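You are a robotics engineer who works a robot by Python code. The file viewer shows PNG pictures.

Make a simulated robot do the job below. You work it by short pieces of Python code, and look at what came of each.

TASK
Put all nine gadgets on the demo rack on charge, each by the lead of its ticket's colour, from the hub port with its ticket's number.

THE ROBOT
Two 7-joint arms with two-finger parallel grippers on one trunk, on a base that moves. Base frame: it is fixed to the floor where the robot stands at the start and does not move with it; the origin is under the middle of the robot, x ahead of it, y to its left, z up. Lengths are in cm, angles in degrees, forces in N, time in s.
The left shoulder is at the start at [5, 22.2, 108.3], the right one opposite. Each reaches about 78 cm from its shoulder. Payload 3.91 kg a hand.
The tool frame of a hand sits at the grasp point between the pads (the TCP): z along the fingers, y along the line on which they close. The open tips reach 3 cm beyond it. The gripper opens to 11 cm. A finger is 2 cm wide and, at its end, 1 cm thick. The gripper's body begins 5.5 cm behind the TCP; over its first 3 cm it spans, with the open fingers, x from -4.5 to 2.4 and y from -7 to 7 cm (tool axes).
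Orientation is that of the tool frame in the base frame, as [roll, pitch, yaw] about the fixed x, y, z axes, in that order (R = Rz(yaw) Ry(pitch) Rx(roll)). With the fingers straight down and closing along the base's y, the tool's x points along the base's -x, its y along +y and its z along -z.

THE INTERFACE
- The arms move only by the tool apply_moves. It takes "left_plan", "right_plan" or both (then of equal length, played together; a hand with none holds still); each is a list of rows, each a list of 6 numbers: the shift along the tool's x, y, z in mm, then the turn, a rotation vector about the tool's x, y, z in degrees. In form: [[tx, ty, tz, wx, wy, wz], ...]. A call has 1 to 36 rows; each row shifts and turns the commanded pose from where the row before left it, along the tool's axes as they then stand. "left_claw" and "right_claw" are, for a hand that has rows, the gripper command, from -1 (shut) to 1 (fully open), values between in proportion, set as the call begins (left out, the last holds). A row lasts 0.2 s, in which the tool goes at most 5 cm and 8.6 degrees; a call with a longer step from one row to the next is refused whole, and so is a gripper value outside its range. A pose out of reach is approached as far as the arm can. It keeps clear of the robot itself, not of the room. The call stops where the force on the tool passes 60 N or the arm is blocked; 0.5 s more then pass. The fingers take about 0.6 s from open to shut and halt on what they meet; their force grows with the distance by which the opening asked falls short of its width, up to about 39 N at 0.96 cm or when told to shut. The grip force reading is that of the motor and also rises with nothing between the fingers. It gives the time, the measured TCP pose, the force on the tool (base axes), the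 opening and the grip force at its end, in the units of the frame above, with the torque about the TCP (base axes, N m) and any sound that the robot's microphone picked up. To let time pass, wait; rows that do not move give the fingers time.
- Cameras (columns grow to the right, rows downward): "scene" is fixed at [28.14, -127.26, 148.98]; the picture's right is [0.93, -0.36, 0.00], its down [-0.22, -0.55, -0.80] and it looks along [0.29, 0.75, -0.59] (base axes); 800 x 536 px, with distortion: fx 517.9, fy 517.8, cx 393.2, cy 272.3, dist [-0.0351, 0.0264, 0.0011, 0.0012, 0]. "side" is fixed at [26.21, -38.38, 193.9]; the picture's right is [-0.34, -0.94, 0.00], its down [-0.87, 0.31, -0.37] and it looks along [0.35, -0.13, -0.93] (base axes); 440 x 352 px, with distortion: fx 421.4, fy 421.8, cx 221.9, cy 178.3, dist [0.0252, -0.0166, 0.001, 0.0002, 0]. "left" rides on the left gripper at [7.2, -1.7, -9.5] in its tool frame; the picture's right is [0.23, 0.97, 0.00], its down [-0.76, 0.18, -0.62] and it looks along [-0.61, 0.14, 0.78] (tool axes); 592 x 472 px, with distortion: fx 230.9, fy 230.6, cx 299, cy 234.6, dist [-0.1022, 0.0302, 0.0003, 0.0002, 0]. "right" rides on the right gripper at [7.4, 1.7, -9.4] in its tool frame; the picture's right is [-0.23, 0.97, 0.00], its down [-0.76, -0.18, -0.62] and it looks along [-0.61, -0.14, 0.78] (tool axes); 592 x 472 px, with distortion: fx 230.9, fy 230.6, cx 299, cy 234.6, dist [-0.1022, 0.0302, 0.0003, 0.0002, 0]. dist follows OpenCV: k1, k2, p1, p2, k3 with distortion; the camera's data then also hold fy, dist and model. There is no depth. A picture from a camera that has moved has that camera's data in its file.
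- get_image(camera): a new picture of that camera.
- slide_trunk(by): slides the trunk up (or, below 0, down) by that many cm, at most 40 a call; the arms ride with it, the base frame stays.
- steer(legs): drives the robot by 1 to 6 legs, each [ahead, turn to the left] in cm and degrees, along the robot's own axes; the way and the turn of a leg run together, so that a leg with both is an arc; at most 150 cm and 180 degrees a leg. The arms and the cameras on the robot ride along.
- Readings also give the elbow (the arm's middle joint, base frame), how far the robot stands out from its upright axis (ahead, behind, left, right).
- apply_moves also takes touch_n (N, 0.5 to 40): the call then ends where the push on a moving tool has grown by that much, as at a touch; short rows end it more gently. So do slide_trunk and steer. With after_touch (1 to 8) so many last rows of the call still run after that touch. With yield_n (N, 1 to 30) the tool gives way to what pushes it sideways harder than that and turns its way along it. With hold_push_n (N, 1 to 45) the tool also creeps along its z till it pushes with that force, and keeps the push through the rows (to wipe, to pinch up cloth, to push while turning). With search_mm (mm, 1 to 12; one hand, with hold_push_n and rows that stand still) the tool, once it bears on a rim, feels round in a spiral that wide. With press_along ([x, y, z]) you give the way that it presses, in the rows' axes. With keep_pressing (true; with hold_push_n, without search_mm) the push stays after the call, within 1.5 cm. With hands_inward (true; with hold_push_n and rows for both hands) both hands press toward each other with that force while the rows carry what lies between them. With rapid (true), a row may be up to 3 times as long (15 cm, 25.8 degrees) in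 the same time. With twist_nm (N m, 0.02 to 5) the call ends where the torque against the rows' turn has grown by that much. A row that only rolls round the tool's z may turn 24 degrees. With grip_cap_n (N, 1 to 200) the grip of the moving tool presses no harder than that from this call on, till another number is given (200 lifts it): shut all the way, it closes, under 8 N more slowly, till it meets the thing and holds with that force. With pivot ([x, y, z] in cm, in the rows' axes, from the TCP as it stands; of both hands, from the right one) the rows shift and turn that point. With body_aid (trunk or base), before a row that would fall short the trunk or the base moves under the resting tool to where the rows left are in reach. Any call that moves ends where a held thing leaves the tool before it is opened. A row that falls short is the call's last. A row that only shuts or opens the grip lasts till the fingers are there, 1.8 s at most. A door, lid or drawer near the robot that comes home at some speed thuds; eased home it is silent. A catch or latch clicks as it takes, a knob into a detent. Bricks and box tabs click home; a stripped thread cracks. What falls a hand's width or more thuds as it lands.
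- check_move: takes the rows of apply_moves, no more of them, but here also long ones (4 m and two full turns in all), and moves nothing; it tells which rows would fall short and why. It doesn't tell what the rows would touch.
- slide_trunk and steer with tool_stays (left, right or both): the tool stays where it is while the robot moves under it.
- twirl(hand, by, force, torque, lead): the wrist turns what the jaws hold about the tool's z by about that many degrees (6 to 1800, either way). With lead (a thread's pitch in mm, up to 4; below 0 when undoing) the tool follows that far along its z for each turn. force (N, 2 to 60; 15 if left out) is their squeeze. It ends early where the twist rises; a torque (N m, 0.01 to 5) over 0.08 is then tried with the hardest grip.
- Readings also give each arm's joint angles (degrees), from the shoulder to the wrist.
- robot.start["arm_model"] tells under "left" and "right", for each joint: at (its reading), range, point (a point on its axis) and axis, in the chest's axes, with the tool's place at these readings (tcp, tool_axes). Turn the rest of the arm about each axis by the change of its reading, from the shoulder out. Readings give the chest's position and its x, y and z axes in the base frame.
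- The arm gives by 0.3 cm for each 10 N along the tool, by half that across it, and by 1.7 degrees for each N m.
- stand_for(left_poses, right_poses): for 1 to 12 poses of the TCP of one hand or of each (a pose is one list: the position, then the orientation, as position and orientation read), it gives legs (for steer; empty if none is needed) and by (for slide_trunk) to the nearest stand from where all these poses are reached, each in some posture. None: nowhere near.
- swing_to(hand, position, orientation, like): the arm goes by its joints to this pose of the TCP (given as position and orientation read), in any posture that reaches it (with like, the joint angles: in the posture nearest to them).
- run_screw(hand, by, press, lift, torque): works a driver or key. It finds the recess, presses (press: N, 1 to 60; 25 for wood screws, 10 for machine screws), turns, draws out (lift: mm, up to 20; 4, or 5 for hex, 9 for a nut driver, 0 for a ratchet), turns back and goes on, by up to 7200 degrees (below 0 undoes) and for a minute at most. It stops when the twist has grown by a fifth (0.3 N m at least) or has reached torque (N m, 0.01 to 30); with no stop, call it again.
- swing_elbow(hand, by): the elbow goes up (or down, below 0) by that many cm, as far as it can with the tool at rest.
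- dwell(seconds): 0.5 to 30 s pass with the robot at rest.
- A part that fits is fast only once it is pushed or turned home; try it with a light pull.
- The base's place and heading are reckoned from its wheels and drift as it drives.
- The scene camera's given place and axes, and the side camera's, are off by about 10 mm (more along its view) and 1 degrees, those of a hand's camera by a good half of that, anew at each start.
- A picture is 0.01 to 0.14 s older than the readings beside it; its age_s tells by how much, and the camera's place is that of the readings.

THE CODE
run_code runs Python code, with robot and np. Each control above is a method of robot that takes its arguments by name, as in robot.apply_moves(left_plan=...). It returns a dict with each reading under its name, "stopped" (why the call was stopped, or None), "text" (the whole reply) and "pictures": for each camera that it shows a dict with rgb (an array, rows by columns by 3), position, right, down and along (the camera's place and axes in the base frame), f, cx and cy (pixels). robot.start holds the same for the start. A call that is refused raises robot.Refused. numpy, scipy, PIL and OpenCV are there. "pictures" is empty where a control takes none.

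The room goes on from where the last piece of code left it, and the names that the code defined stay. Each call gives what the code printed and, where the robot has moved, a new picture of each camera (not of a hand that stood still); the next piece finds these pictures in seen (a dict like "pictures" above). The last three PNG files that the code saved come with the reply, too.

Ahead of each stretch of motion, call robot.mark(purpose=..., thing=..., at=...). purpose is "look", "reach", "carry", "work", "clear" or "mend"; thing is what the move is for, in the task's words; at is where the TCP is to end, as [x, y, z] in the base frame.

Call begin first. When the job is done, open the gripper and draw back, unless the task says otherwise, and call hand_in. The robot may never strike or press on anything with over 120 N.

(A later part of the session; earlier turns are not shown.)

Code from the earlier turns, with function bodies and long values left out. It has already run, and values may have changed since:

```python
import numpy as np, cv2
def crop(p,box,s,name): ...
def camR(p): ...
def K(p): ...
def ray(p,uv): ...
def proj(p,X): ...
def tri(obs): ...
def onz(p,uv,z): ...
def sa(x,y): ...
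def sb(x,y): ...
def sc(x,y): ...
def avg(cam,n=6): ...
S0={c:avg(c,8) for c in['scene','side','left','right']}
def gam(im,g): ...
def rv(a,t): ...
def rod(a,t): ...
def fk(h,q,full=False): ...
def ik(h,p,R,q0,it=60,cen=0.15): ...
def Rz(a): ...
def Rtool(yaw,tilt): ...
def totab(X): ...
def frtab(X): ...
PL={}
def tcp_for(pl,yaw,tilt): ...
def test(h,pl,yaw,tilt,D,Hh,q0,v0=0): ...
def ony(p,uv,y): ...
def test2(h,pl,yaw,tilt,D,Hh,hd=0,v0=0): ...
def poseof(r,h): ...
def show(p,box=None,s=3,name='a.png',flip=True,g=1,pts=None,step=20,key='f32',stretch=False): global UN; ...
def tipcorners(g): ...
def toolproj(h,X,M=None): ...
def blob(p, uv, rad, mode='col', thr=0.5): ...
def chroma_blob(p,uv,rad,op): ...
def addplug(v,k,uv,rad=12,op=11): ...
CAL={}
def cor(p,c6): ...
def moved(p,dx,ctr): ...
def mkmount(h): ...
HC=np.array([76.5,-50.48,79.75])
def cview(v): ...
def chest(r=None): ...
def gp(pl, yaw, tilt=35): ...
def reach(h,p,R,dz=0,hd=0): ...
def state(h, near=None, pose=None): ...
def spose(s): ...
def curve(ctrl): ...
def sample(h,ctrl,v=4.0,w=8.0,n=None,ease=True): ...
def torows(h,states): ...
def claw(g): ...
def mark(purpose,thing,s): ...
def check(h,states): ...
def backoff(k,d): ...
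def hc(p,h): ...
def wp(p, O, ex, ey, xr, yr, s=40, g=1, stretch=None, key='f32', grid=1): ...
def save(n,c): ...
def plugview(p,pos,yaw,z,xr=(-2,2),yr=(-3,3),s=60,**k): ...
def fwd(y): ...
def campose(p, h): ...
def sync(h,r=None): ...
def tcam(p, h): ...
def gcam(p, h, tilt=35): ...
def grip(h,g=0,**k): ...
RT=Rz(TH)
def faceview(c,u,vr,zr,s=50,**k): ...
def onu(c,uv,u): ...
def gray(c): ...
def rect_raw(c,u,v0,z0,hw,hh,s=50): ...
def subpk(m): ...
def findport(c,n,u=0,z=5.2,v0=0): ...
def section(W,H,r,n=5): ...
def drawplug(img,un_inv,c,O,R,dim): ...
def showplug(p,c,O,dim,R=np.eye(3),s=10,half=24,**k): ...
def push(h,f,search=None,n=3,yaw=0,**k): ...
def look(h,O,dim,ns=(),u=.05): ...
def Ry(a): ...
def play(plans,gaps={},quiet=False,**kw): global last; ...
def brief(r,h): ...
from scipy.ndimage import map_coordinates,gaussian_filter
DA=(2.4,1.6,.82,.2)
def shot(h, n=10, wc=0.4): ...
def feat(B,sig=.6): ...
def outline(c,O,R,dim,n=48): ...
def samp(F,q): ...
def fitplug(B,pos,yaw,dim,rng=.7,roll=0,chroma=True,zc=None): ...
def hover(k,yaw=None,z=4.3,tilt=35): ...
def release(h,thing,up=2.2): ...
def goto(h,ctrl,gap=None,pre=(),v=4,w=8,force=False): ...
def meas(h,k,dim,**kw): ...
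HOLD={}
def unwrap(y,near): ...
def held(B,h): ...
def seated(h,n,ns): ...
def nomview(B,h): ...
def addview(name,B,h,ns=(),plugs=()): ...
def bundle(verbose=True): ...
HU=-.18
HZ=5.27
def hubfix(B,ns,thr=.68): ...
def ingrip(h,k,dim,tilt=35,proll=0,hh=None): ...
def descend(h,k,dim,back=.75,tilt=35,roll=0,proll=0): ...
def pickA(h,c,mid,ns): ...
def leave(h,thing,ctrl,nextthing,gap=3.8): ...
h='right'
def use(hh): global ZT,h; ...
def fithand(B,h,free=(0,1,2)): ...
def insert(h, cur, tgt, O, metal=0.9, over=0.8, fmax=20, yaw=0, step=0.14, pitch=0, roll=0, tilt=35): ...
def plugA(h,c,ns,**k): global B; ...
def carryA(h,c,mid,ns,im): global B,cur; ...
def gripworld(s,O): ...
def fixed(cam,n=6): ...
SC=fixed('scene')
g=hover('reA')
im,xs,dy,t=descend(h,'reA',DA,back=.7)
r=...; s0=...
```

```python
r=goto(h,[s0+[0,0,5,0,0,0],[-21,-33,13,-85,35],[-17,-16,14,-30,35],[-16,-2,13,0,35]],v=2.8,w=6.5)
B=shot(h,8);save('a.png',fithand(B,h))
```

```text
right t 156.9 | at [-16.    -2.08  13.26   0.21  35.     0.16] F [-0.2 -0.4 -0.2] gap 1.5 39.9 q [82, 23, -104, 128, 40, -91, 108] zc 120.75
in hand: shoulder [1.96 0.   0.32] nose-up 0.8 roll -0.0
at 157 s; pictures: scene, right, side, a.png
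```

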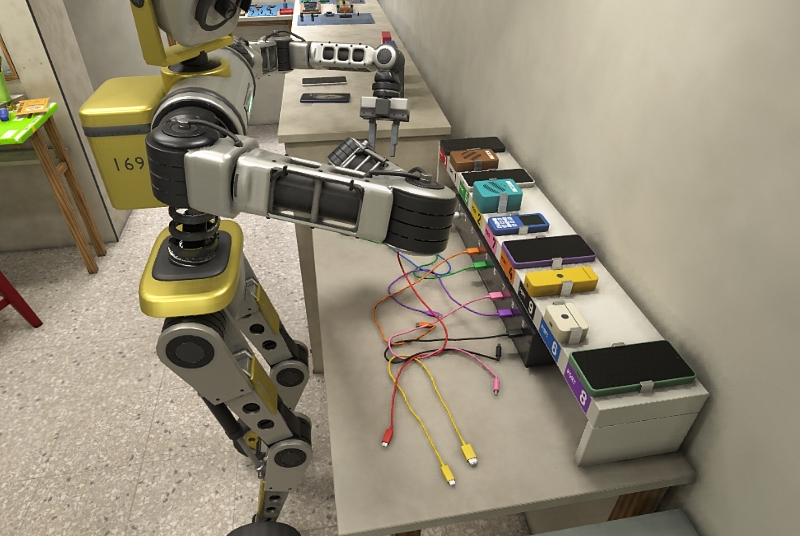

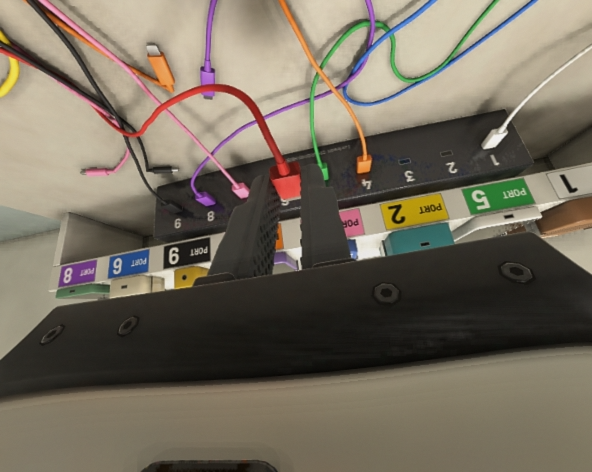

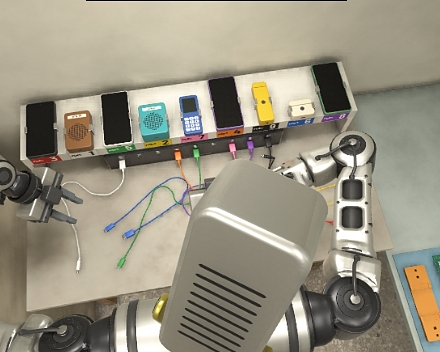

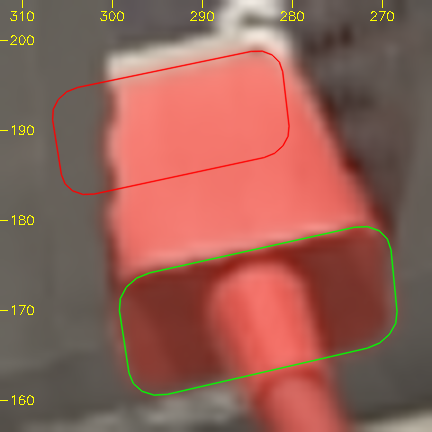

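```python
xs=HOLD[h]['O'][0];goal=np.array([HU-2.8-xs,10.4,HZ-.33,0,35,0])
r=goto(h,[[-15,9,12,0,35],goal+[-4,0,.5,0,0,0],goal],v=2.5)
B=shot(h,14);cur=hubfix(B,[2,3,6],.5);print(cur);save('a.png',fithand(B,h))
```

```text
right t 160.6 | at [-4.97 10.43  4.94  0.21 35.    0.16] F [ 0.4 -0.2  0.5] gap 1.5 38.8 q [74, -2, -105, 79, 40, -73, 95] zc 120.87
slots [2, 3, 6] shift [0.11 0.07 0.02 0.11] rms 0.22
[-4.86 10.5   4.96  0.31 34.97  0.16]
in hand: shoulder [1.96 0.   0.39] nose-up 2.5 roll -0.1
at 161 s; pictures: scene, right, side, a.png
```

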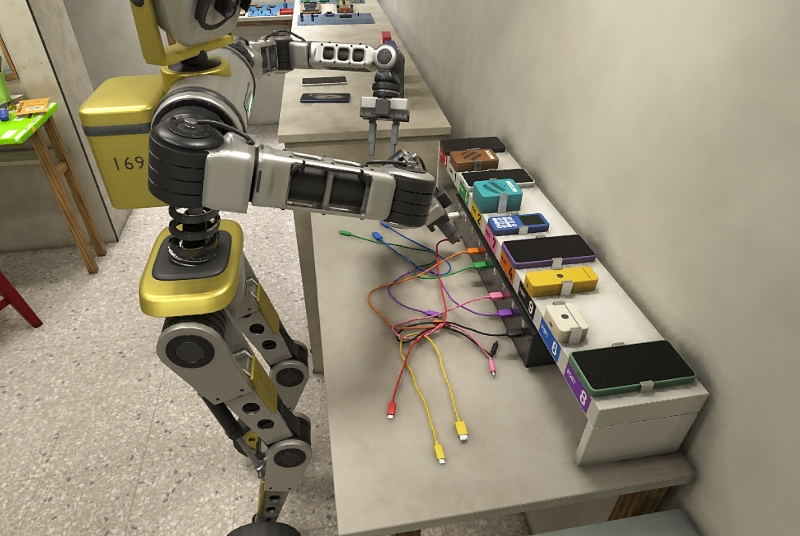

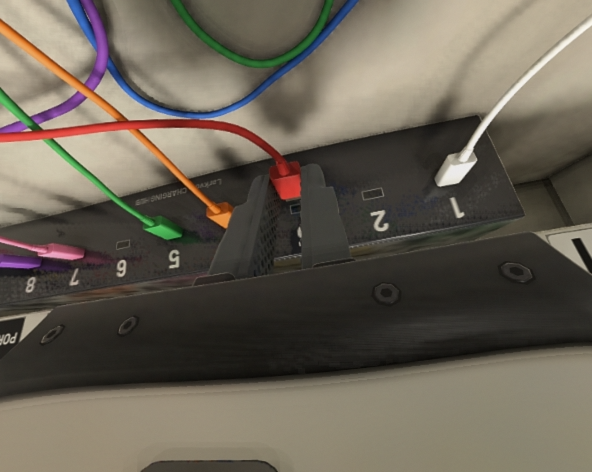

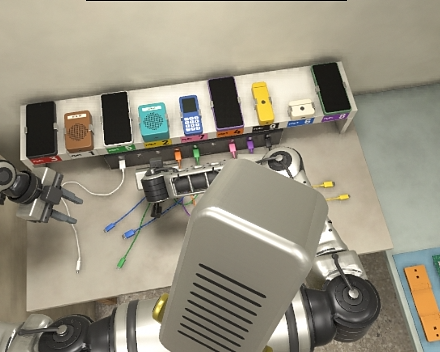

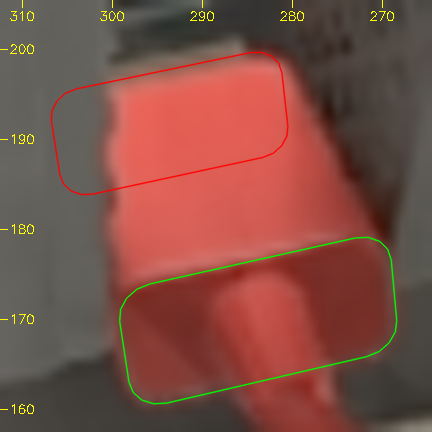

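```python
cur=hubfix(B,[2,6],.5);HOLD[h]['Of']=np.array([1.96,0,.35]);HOLD[h]['pitch']=1.3
ok=plugA(h,'re',[2,6])
SC=fixed('scene');show(SC,(360,260,530,475),6,'a.png',flip=False,step=20)
```

```text
slots [2, 6] shift [0.08 0.03 0.03 0.24] rms 0.08
right t 164.9 | at [-2.13 10.33  5.02  0.1  33.5   0.  ] F [-1.5  0.5 -1. ] gap 1.5 39.0 q [74, -4, -103, 71, 43, -70, 89] zc 120.87
   > heard: snap
slots [2, 6] shift [0.07 0.07 0.09 0.24] rms 0.06
snap True port from finger corner [ 1.93 -0.03  0.26] assumed [1.96 0.   0.35]
at 165 s; pictures: scene, right, side, a.png
```

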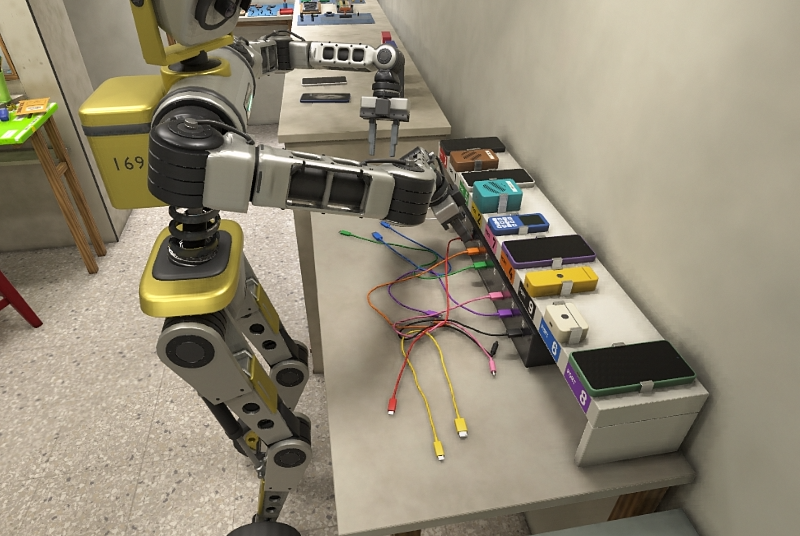

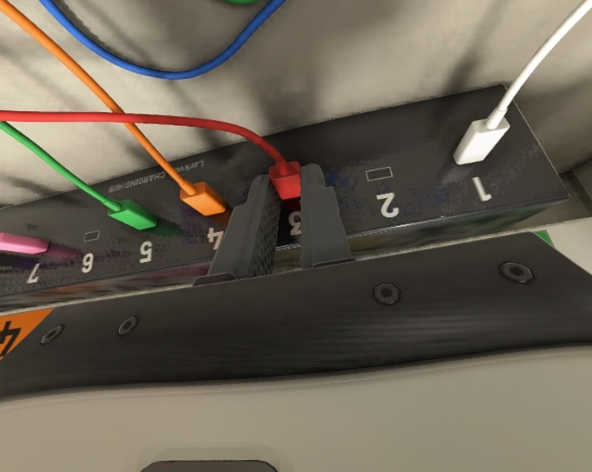

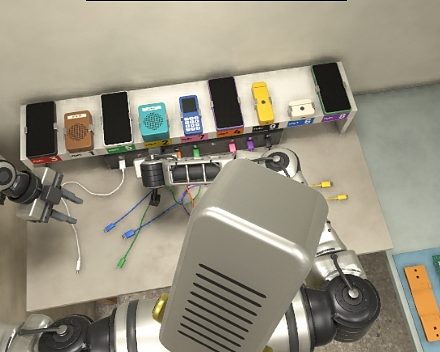

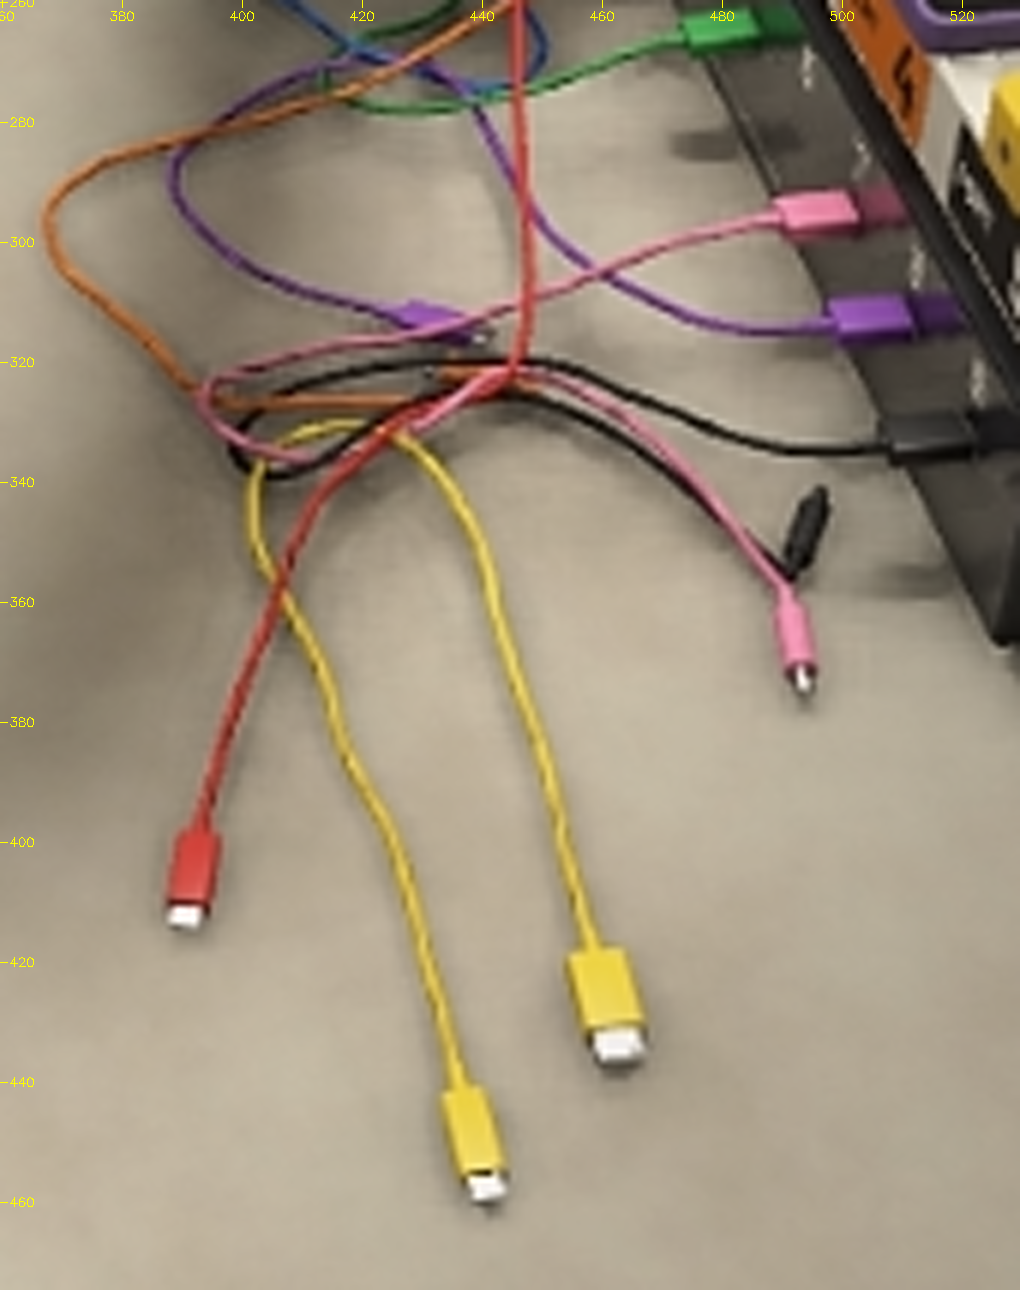

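```python
s0=state(h);g=np.array([-16,-14,8.5,-60,15,0]);mark('look','bunched leads, on the way to the yellow lead',g)
r=goto(h,[s0+[-1.5,0,2.5,0,0,0],[-9,7,13,-10,30],[-14,-7,13,-45,20],g],3.8,pre=[s0])
K1=shot(h,10)
def topview(c,ur,vr,z=.6,s=40,**k): return wp(c,frtab([0,0,z]),-RT[:,1],RT[:,0],(-vr[1],-vr[0]),ur,s,**k)
save('a.png',topview(K1,(-30,0),(-30,-3),1,42,grid=2,g=.8))
```

```text
right t 168.0 | at [-16.18 -14.12   8.53 -59.97  15.1    0.1 ] F [ 0.   0.  -0.5] gap 3.76 0.0 q [71, 40, -90, 116, 61, -96, 136] zc 120.65
at 168 s; pictures: scene, right, side, a.png
```

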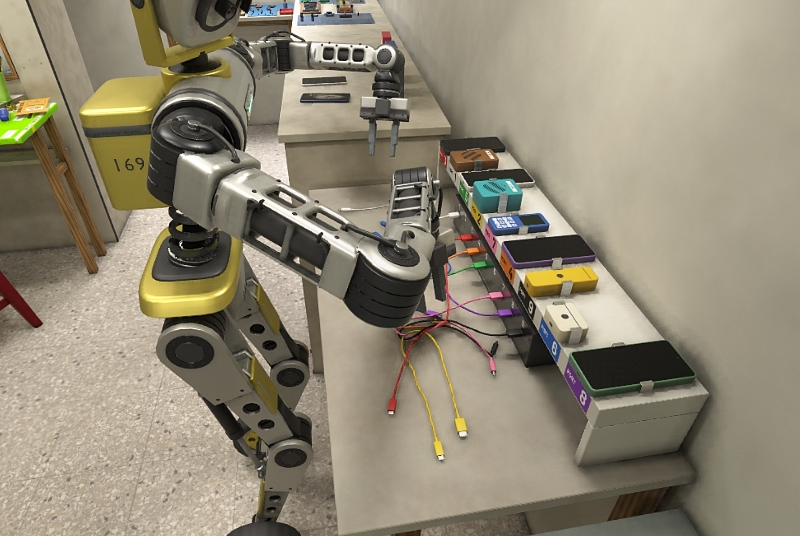

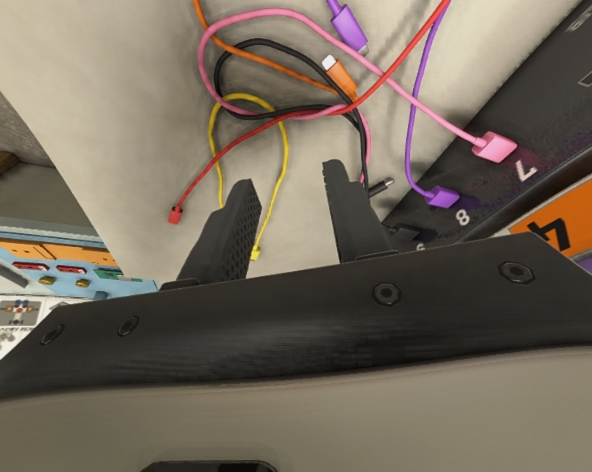

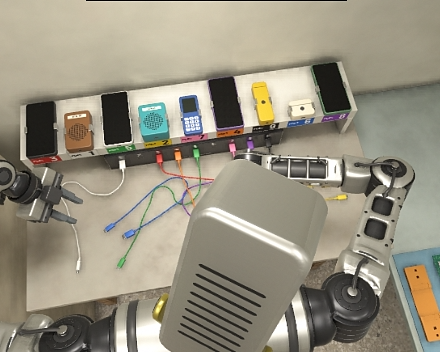

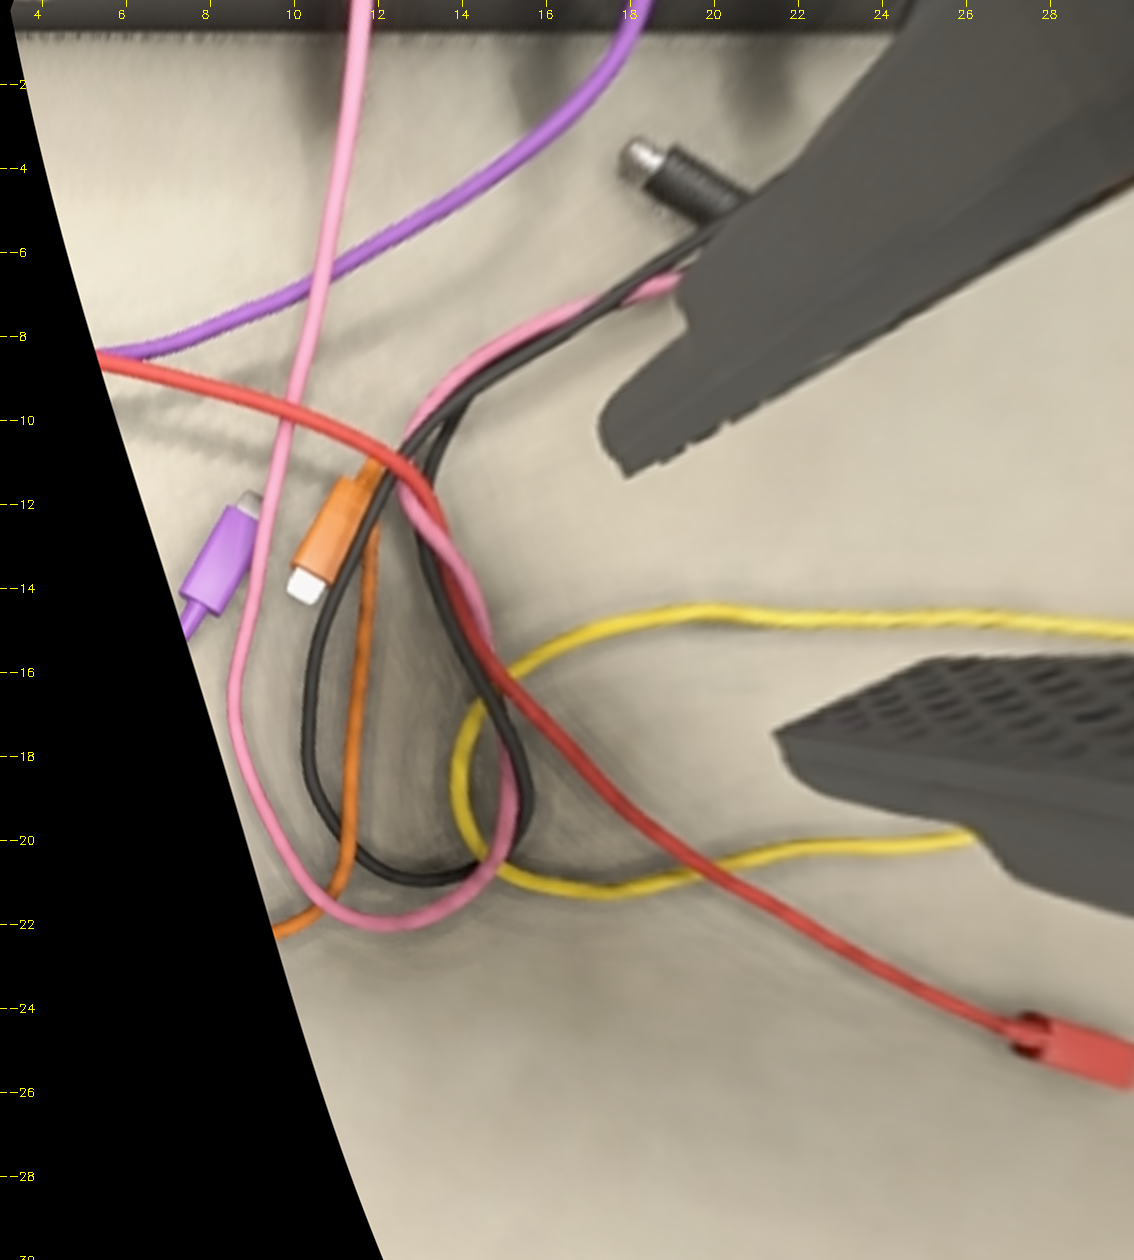

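```python
show(K1,(190,0,400,170),6,'a.png',g=.75,step=0)
Lq=shot('left',12);SD=fixed('side')
show(Lq,(290,130,420,250),7,'b.png',step=0,g=.85)
c=cview('side');tr=[(369,839),(378,790),(390,720),(402,650),(411,590),(408,552),(393,532),(370,527),(345,537),(331,565),(326,620),(319,690),(320,740),(312,800),(305,840)]
P=np.array([onz(c,sa(*q),80.2) for q in tr]);print('cable length body to body',np.linalg.norm(np.diff(P,axis=0),axis=1).sum())
save('c.png',topview(SD,(-34,0),(-8,40),.6,24,grid=4))
```

```text
cable length body to body 47.742362321390644
at 168 s; pictures: a.png, b.png, c.png
```

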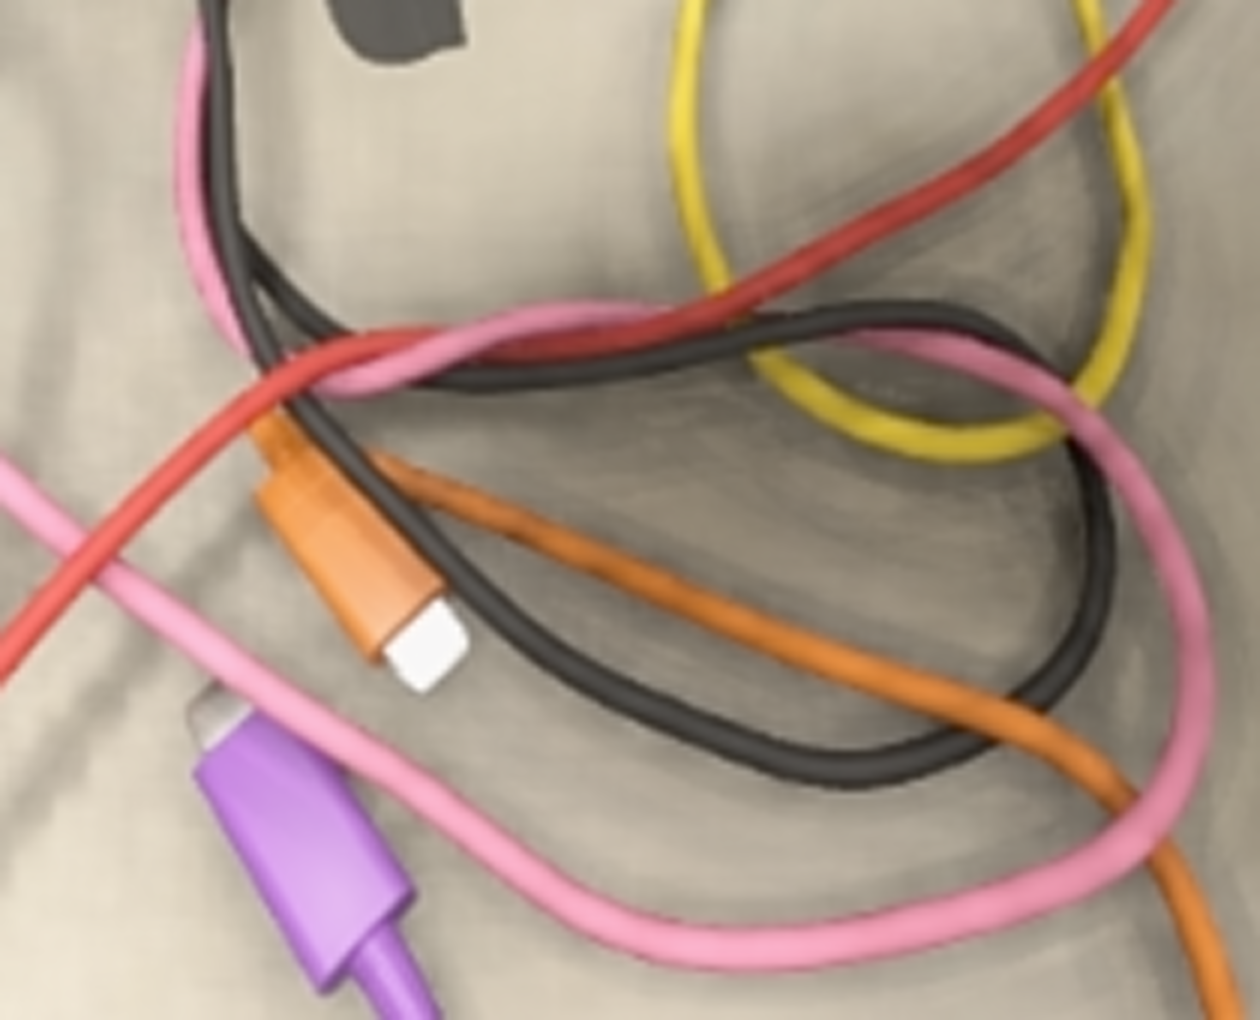

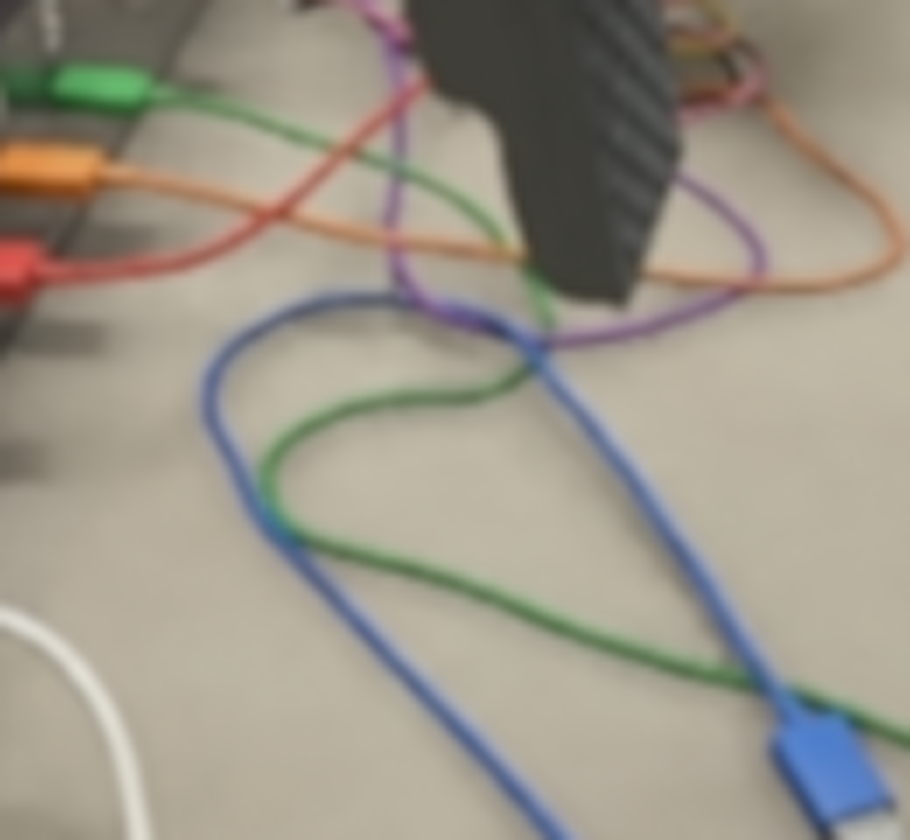

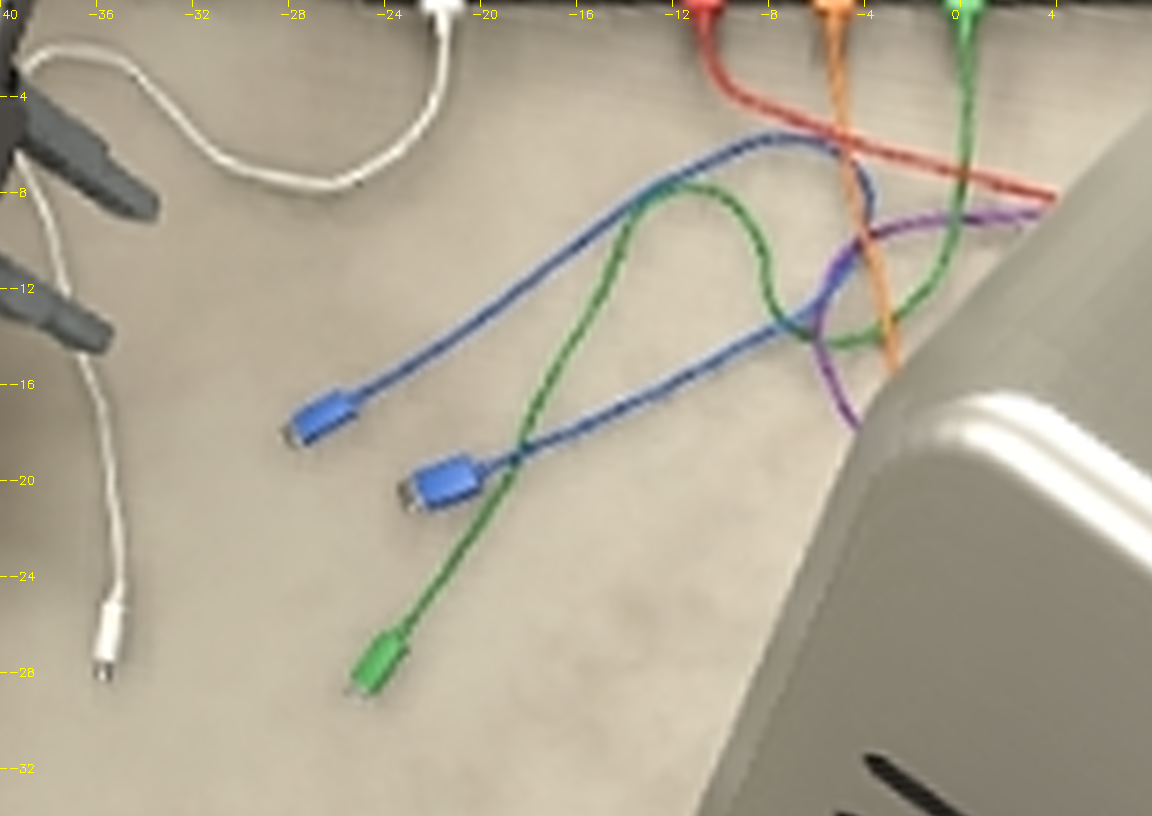

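```python
SC=fixed('scene')
def colscore(im,ref):
    n=im/ (im.sum(-1,keepdims=True)+20);r=ref/(ref.sum()+20);return -np.linalg.norm(n-r,axis=-1)
def onray(c1,uv,c2,ref2,zr=(0.3,9)):
    zs=np.arange(*zr,.05);P=np.array([onz(c1,uv,HC[2]+z) for z in zs]);q=proj(c2,P)
    col=np.stack([map_coordinates(c2['f32'][...,i],[q[:,1],q[:,0]],order=1) for i in range(3)],1);s=gaussian_filter(colscore(col,np.array(ref2,float)),2);i=np.argmax(s);return totab(P[i]),s[i]
show(K1,(190,0,460,170),5,'a.png',g=.75,step=10,flip=False)
print(SC['f32'][290,447],SC['f32'][326,394],SC['f32'][318,410])
for uv in[(443,5),(425,33),(410,52),(395,68),(380,82),(365,96)]:print('red',onray(K1,uv,SC,SC['f32'][290,447]))
for uv in[(290,13),(260,12),(230,20),(210,32),(202,55),(205,75),(215,95)]:print('pink',onray(K1,uv,SC,SC['f32'][318,410],(.3,4)))
```

```text
[185.17  92.17  89.67] [38.33 32.67 30.  ] [90.   79.33 69.67]
red (array([-9.71, -5.67,  3.05]), np.float64(-0.010092977164127576))
red (array([-10.03,  -6.86,   3.45]), np.float64(-0.017163539300075296))
red (array([-10.13,  -7.86,   3.2 ]), np.float64(-0.023472415650504536))
red (array([-10.31,  -8.91,   2.85]), np.float64(-0.027827967880472586))
red (array([-10.73,  -9.93,   2.75]), np.float64(-0.0255419383973981))
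red (array([-11.06, -11.12,   2.35]), np.float64(-0.02816481097012318))
pink (array([-17.11,  -8.47,   1.85]), np.float64(-0.008597862692126954))
pink (array([-18.72,  -9.12,   0.3 ]), np.float64(-0.027940112758821155))
pink (array([-20.4 ,  -9.98,   0.3 ]), np.float64(-0.05349171139397865))
pink (array([-21.49, -10.83,   0.55]), np.float64(-0.05009378039495746))
pink (array([-22.01, -12.29,   0.3 ]), np.float64(-0.00969693811034637))
pink (array([-21.8 , -13.48,   0.3 ]), np.float64(-0.010637500398910869))
pink (array([-20.6 , -13.33,   3.35]), np.float64(-0.04177088003364738))
at 168 s; pictures: a.png
```

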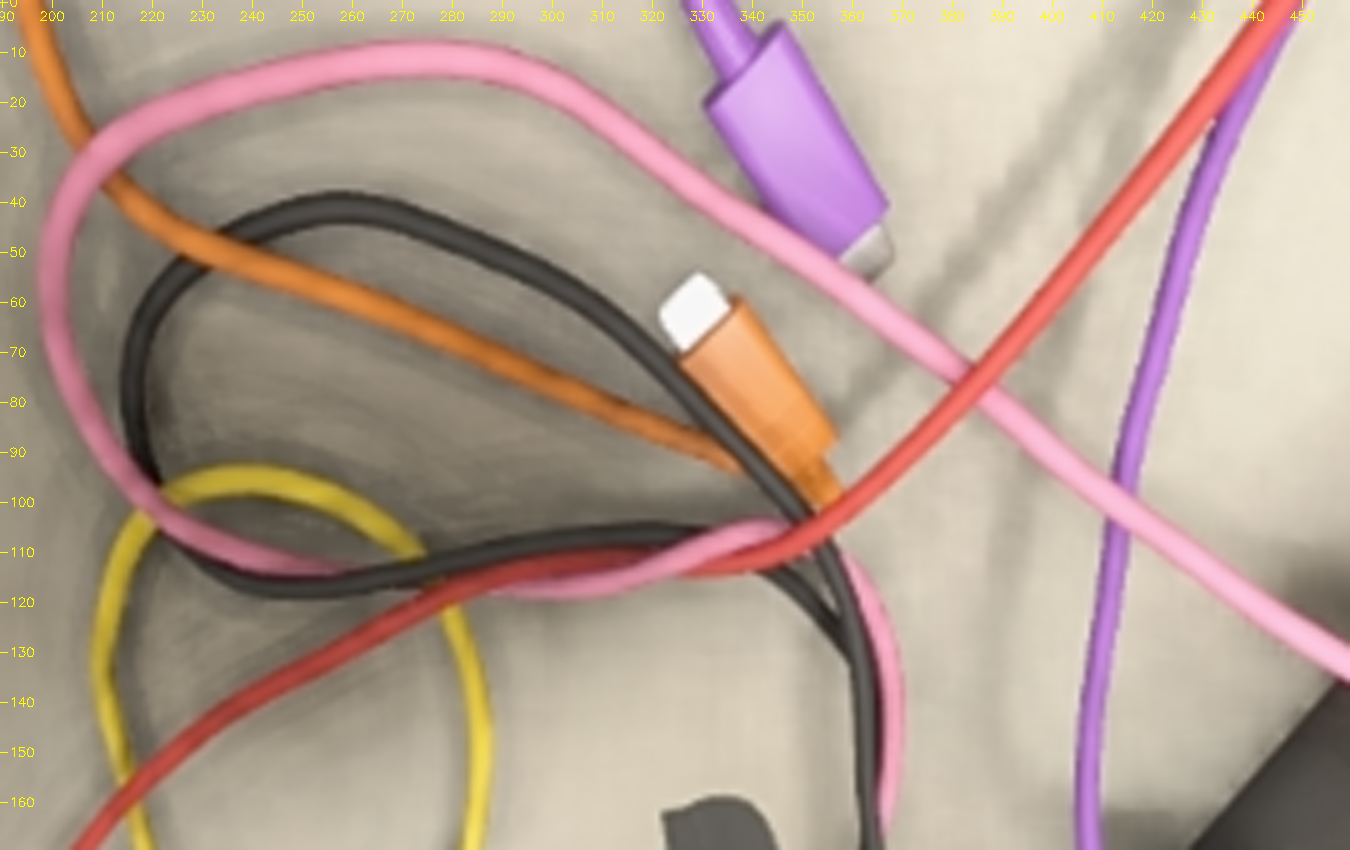

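```python
def goto2(cl,cr,gaps={},v=4,w=8,**k):
    n=max(len(sample('left',cl,v=v,w=w)),len(sample('right',cr,v=v,w=w)))
    P={'left':sample('left',cl,v=v,w=w,n=n),'right':sample('right',cr,v=v,w=w,n=n)}
    idx=np.linspace(0,n-1,min(n,36)).round().astype(int)
    c=robot.check_move(**{hh+'_plan':torows(hh,S[idx]) for hh,S in P.items()})
    if 'every row' not in c['text']: print('NOT RUN:',c['text']);return None
    return play(P,gaps,**k)
gl=np.array([-10,-6.6,7.5,-104,35,0]);gr_=np.array([-21.4,-13,5,90,30,0])
mark('mend','pink and black cables, held while the red lead is freed',gr_)
r=goto2([[-14,22,17,-108,32],[-10,0,13,-104,35],gl],[[-17,-15,10,-10,20],[-20,-14,9,70,28],gr_],{'left':1.7,'right':2.6})
if r:
    K2=shot('right',8);K3=shot('left',8)
    save('a.png',np.hstack([topview(K2,(-26,-14),(-19,-7),.8,45,g=.8),topview(K3,(-16,-4),(-13,-1),3.1,45,g=.8)]))
```

```text
left t 172.6 | at [  -9.96   -6.74    7.34 -103.9    34.9     0.  ] F [0.9 0.2 0.1] gap 1.69 0.1 q [58, 11, -70, 75, 82, -69, -50] zc 120.68
right t 172.6 | at [-21.47 -13.1    5.13  90.    30.2   -0.17] F [ 0.5  0.5 -0.9] gap 2.55 0.1 q [81, 62, -115, 120, 90, -39, -41] zc 120.68
at 173 s; pictures: scene, right, left, side, a.png
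```

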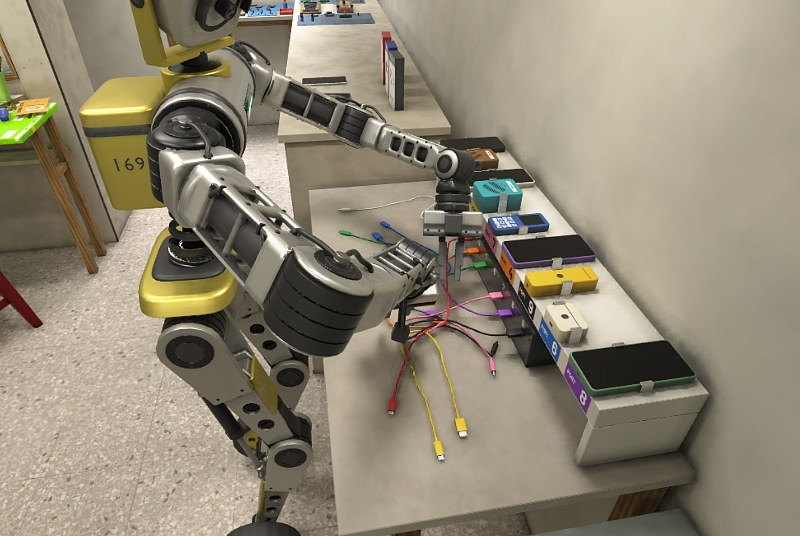

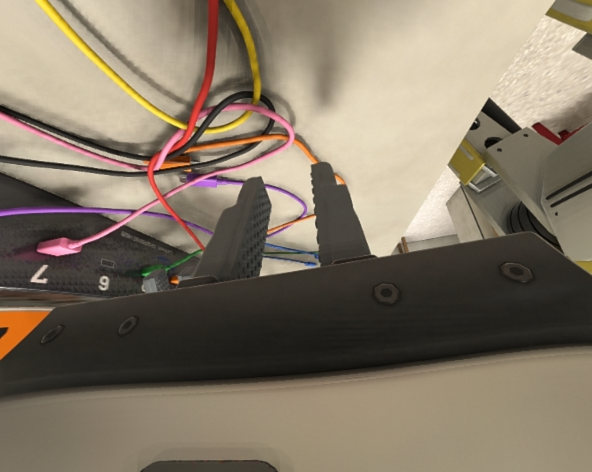

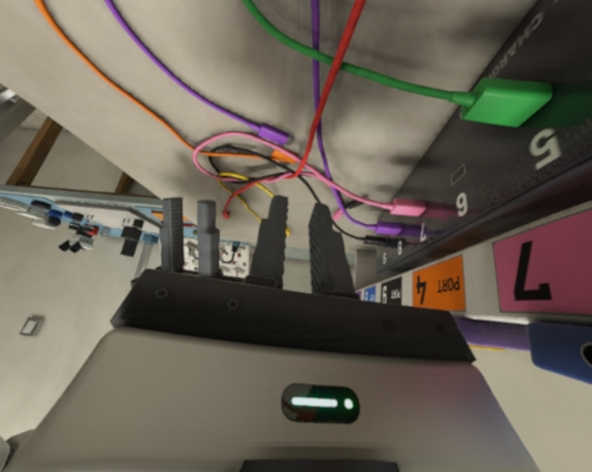

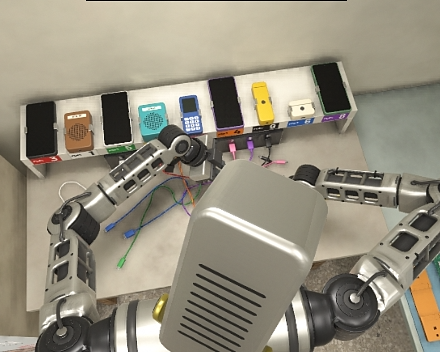

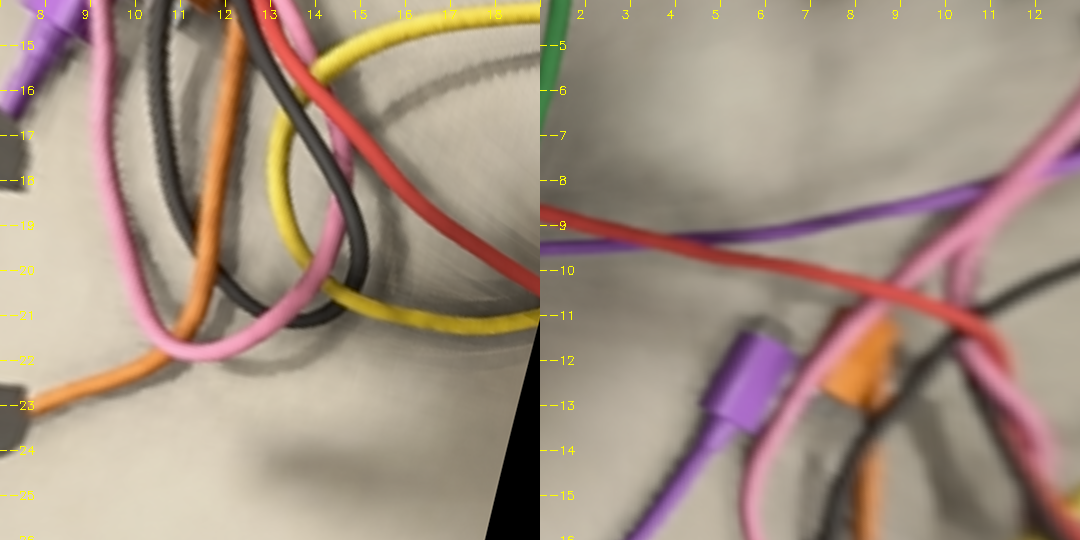

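```python
gl=np.array([-9.95,-6.5,2.55,-102,35,0]);gr_=np.array([-21.45,-12.7,.32,90,30,0])
mark('mend','red cable, to draw its end out of the pink one',gl)
r=goto2([gl+[0,0,2,0,0,0],gl],[gr_+[0,0,2,0,0,0],gr_],v=1.2)
r=play({'left':np.array([state('left')]),'right':np.array([state('right')])},{'left':0,'right':0},grip_cap_n=12)
K2=shot('right',8);K3=shot('left',8)
save('a.png',np.hstack([show(K2,(236,130,336,230),5,None,g=.7),show(K3,(250,160,350,260),5,None,g=.7)]))
```

```text
left t 174.5 | at [  -9.9    -6.49    2.3  -101.89   34.7     0.16] F [ 0.6 -1.  -0.4] gap 1.69 0.1 q [54, 10, -73, 70, 81, -63, -53] zc 120.68
right t 174.5 | at [-21.5  -12.8    0.42  89.9   30.2   -0.17] F [-0.5 -0.3 -0.4] gap 2.55 0.2 q [76, 58, -117, 114, 87, -33, -42] zc 120.68
left t 176.0 | at [  -9.91   -6.52    2.29 -101.94   34.9     0.08] F [ 0.1 -0.1 -0.1] gap 0.3 13.7 q [54, 10, -73, 70, 81, -63, -53] zc 120.68
right t 176.0 | at [-21.54 -12.8    0.43  89.95  30.2   -0.26] F [-0.   0.1 -0.2] gap 0.3 29.9 q [76, 58, -117, 114, 87, -33, -42] zc 120.68
at 176 s; pictures: scene, right, left, side, a.png
```

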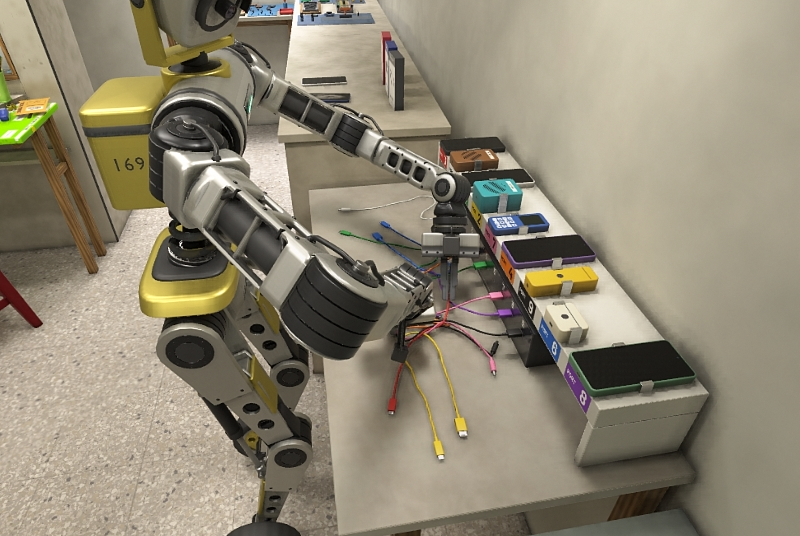

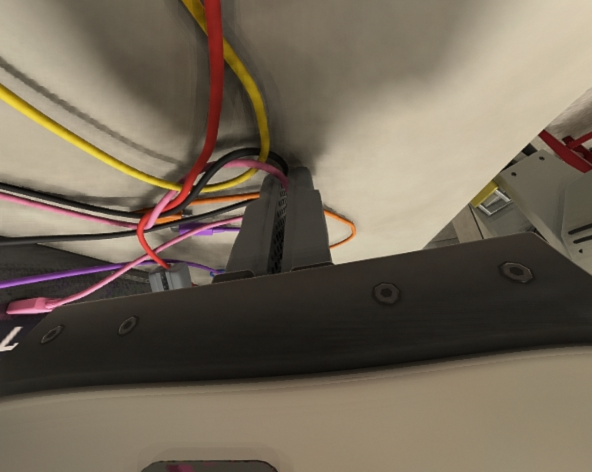

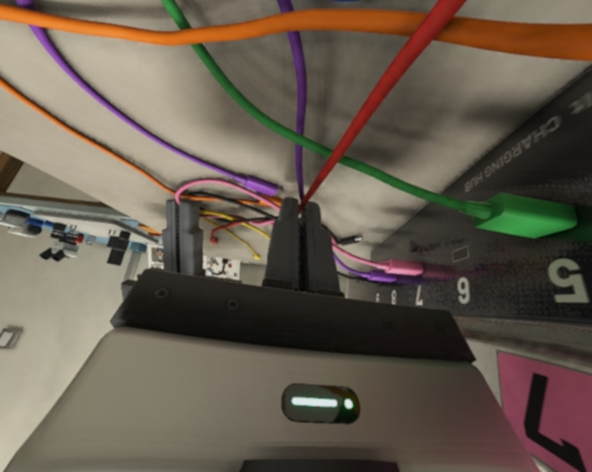

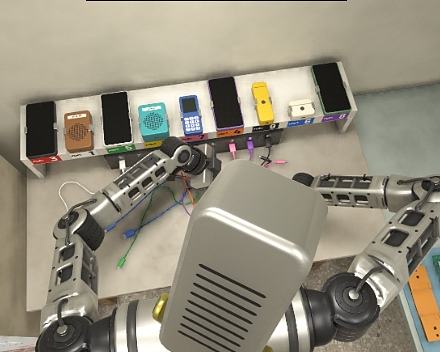

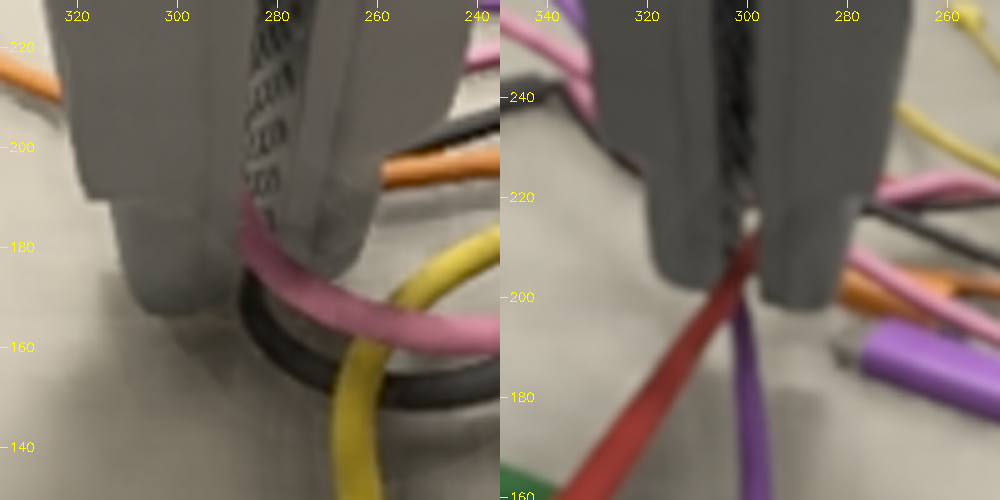

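```python
use('left');mark('mend','red cable, drawn out of the pink one',[-11,22.5,13,-102,35,0])
S=sample(h,[[-11,-4,7,-102,35],[-12,4,12,-102,35],[-12,13,14,-102,35]],v=1.0,ease=False)
r=play({h:S},touch_n=5)
SC=fixed('scene');show(SC,(360,220,530,420),5,'a.png',flip=False,step=20)
```

```text
left t 186.1 | at [ -12.07   12.99   13.93 -101.94   34.9     0.08] F [-0.8 -1.  -1.2] gap 0.3 13.5 q [56, 46, -61, 101, 96, -76, -55] zc 120.69
at 186 s; pictures: scene, left, side, a.png
```

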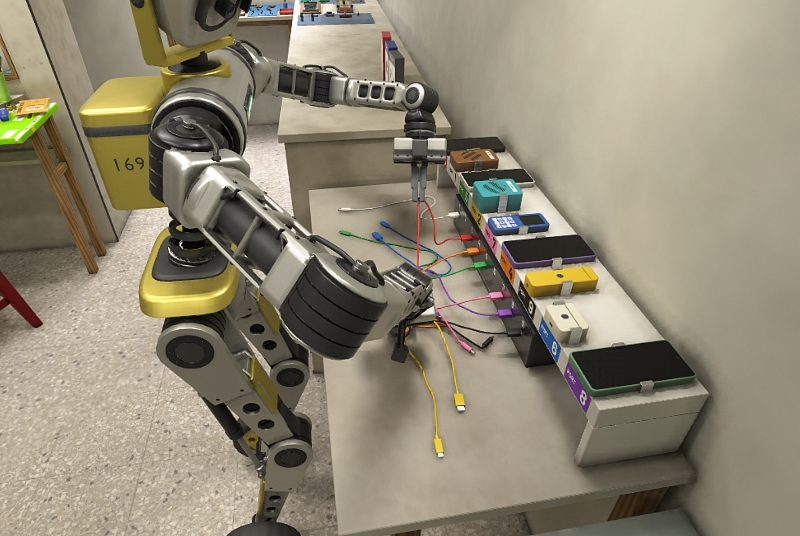

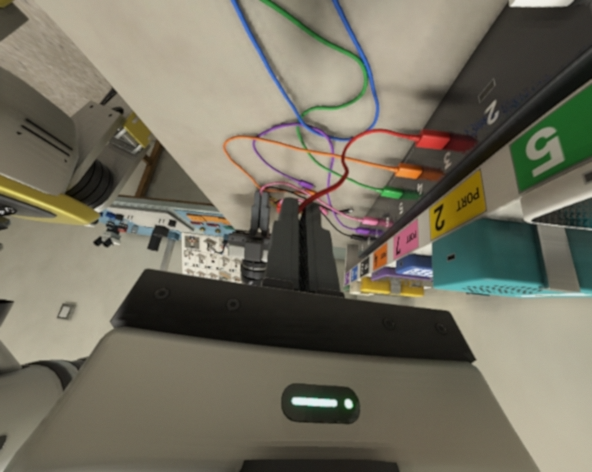

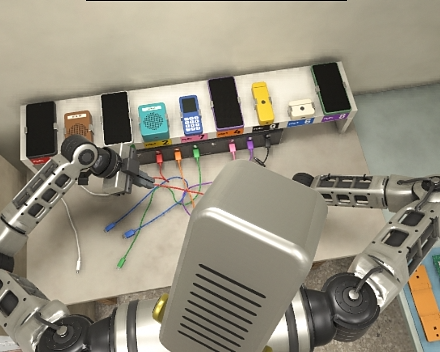

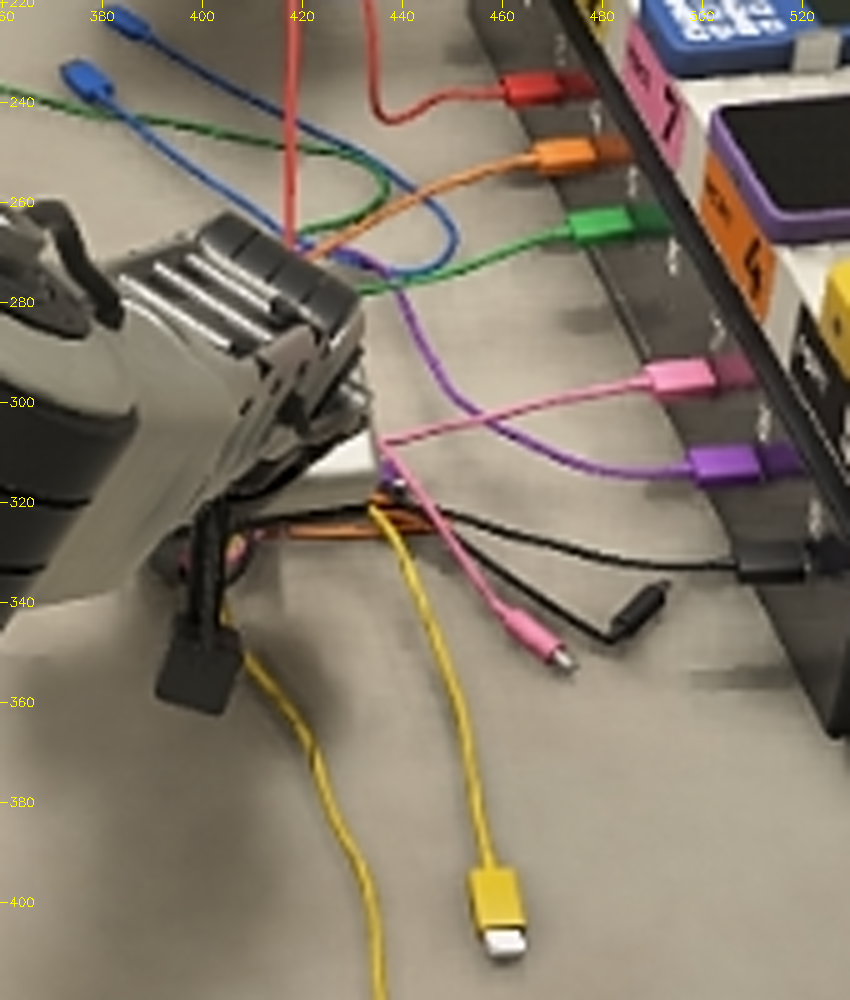

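```python
K2=shot('right',8);show(K2,(40,80,320,300),4,'a.png',g=.7,step=0)
```

```text
at 186 s; pictures: a.png
```

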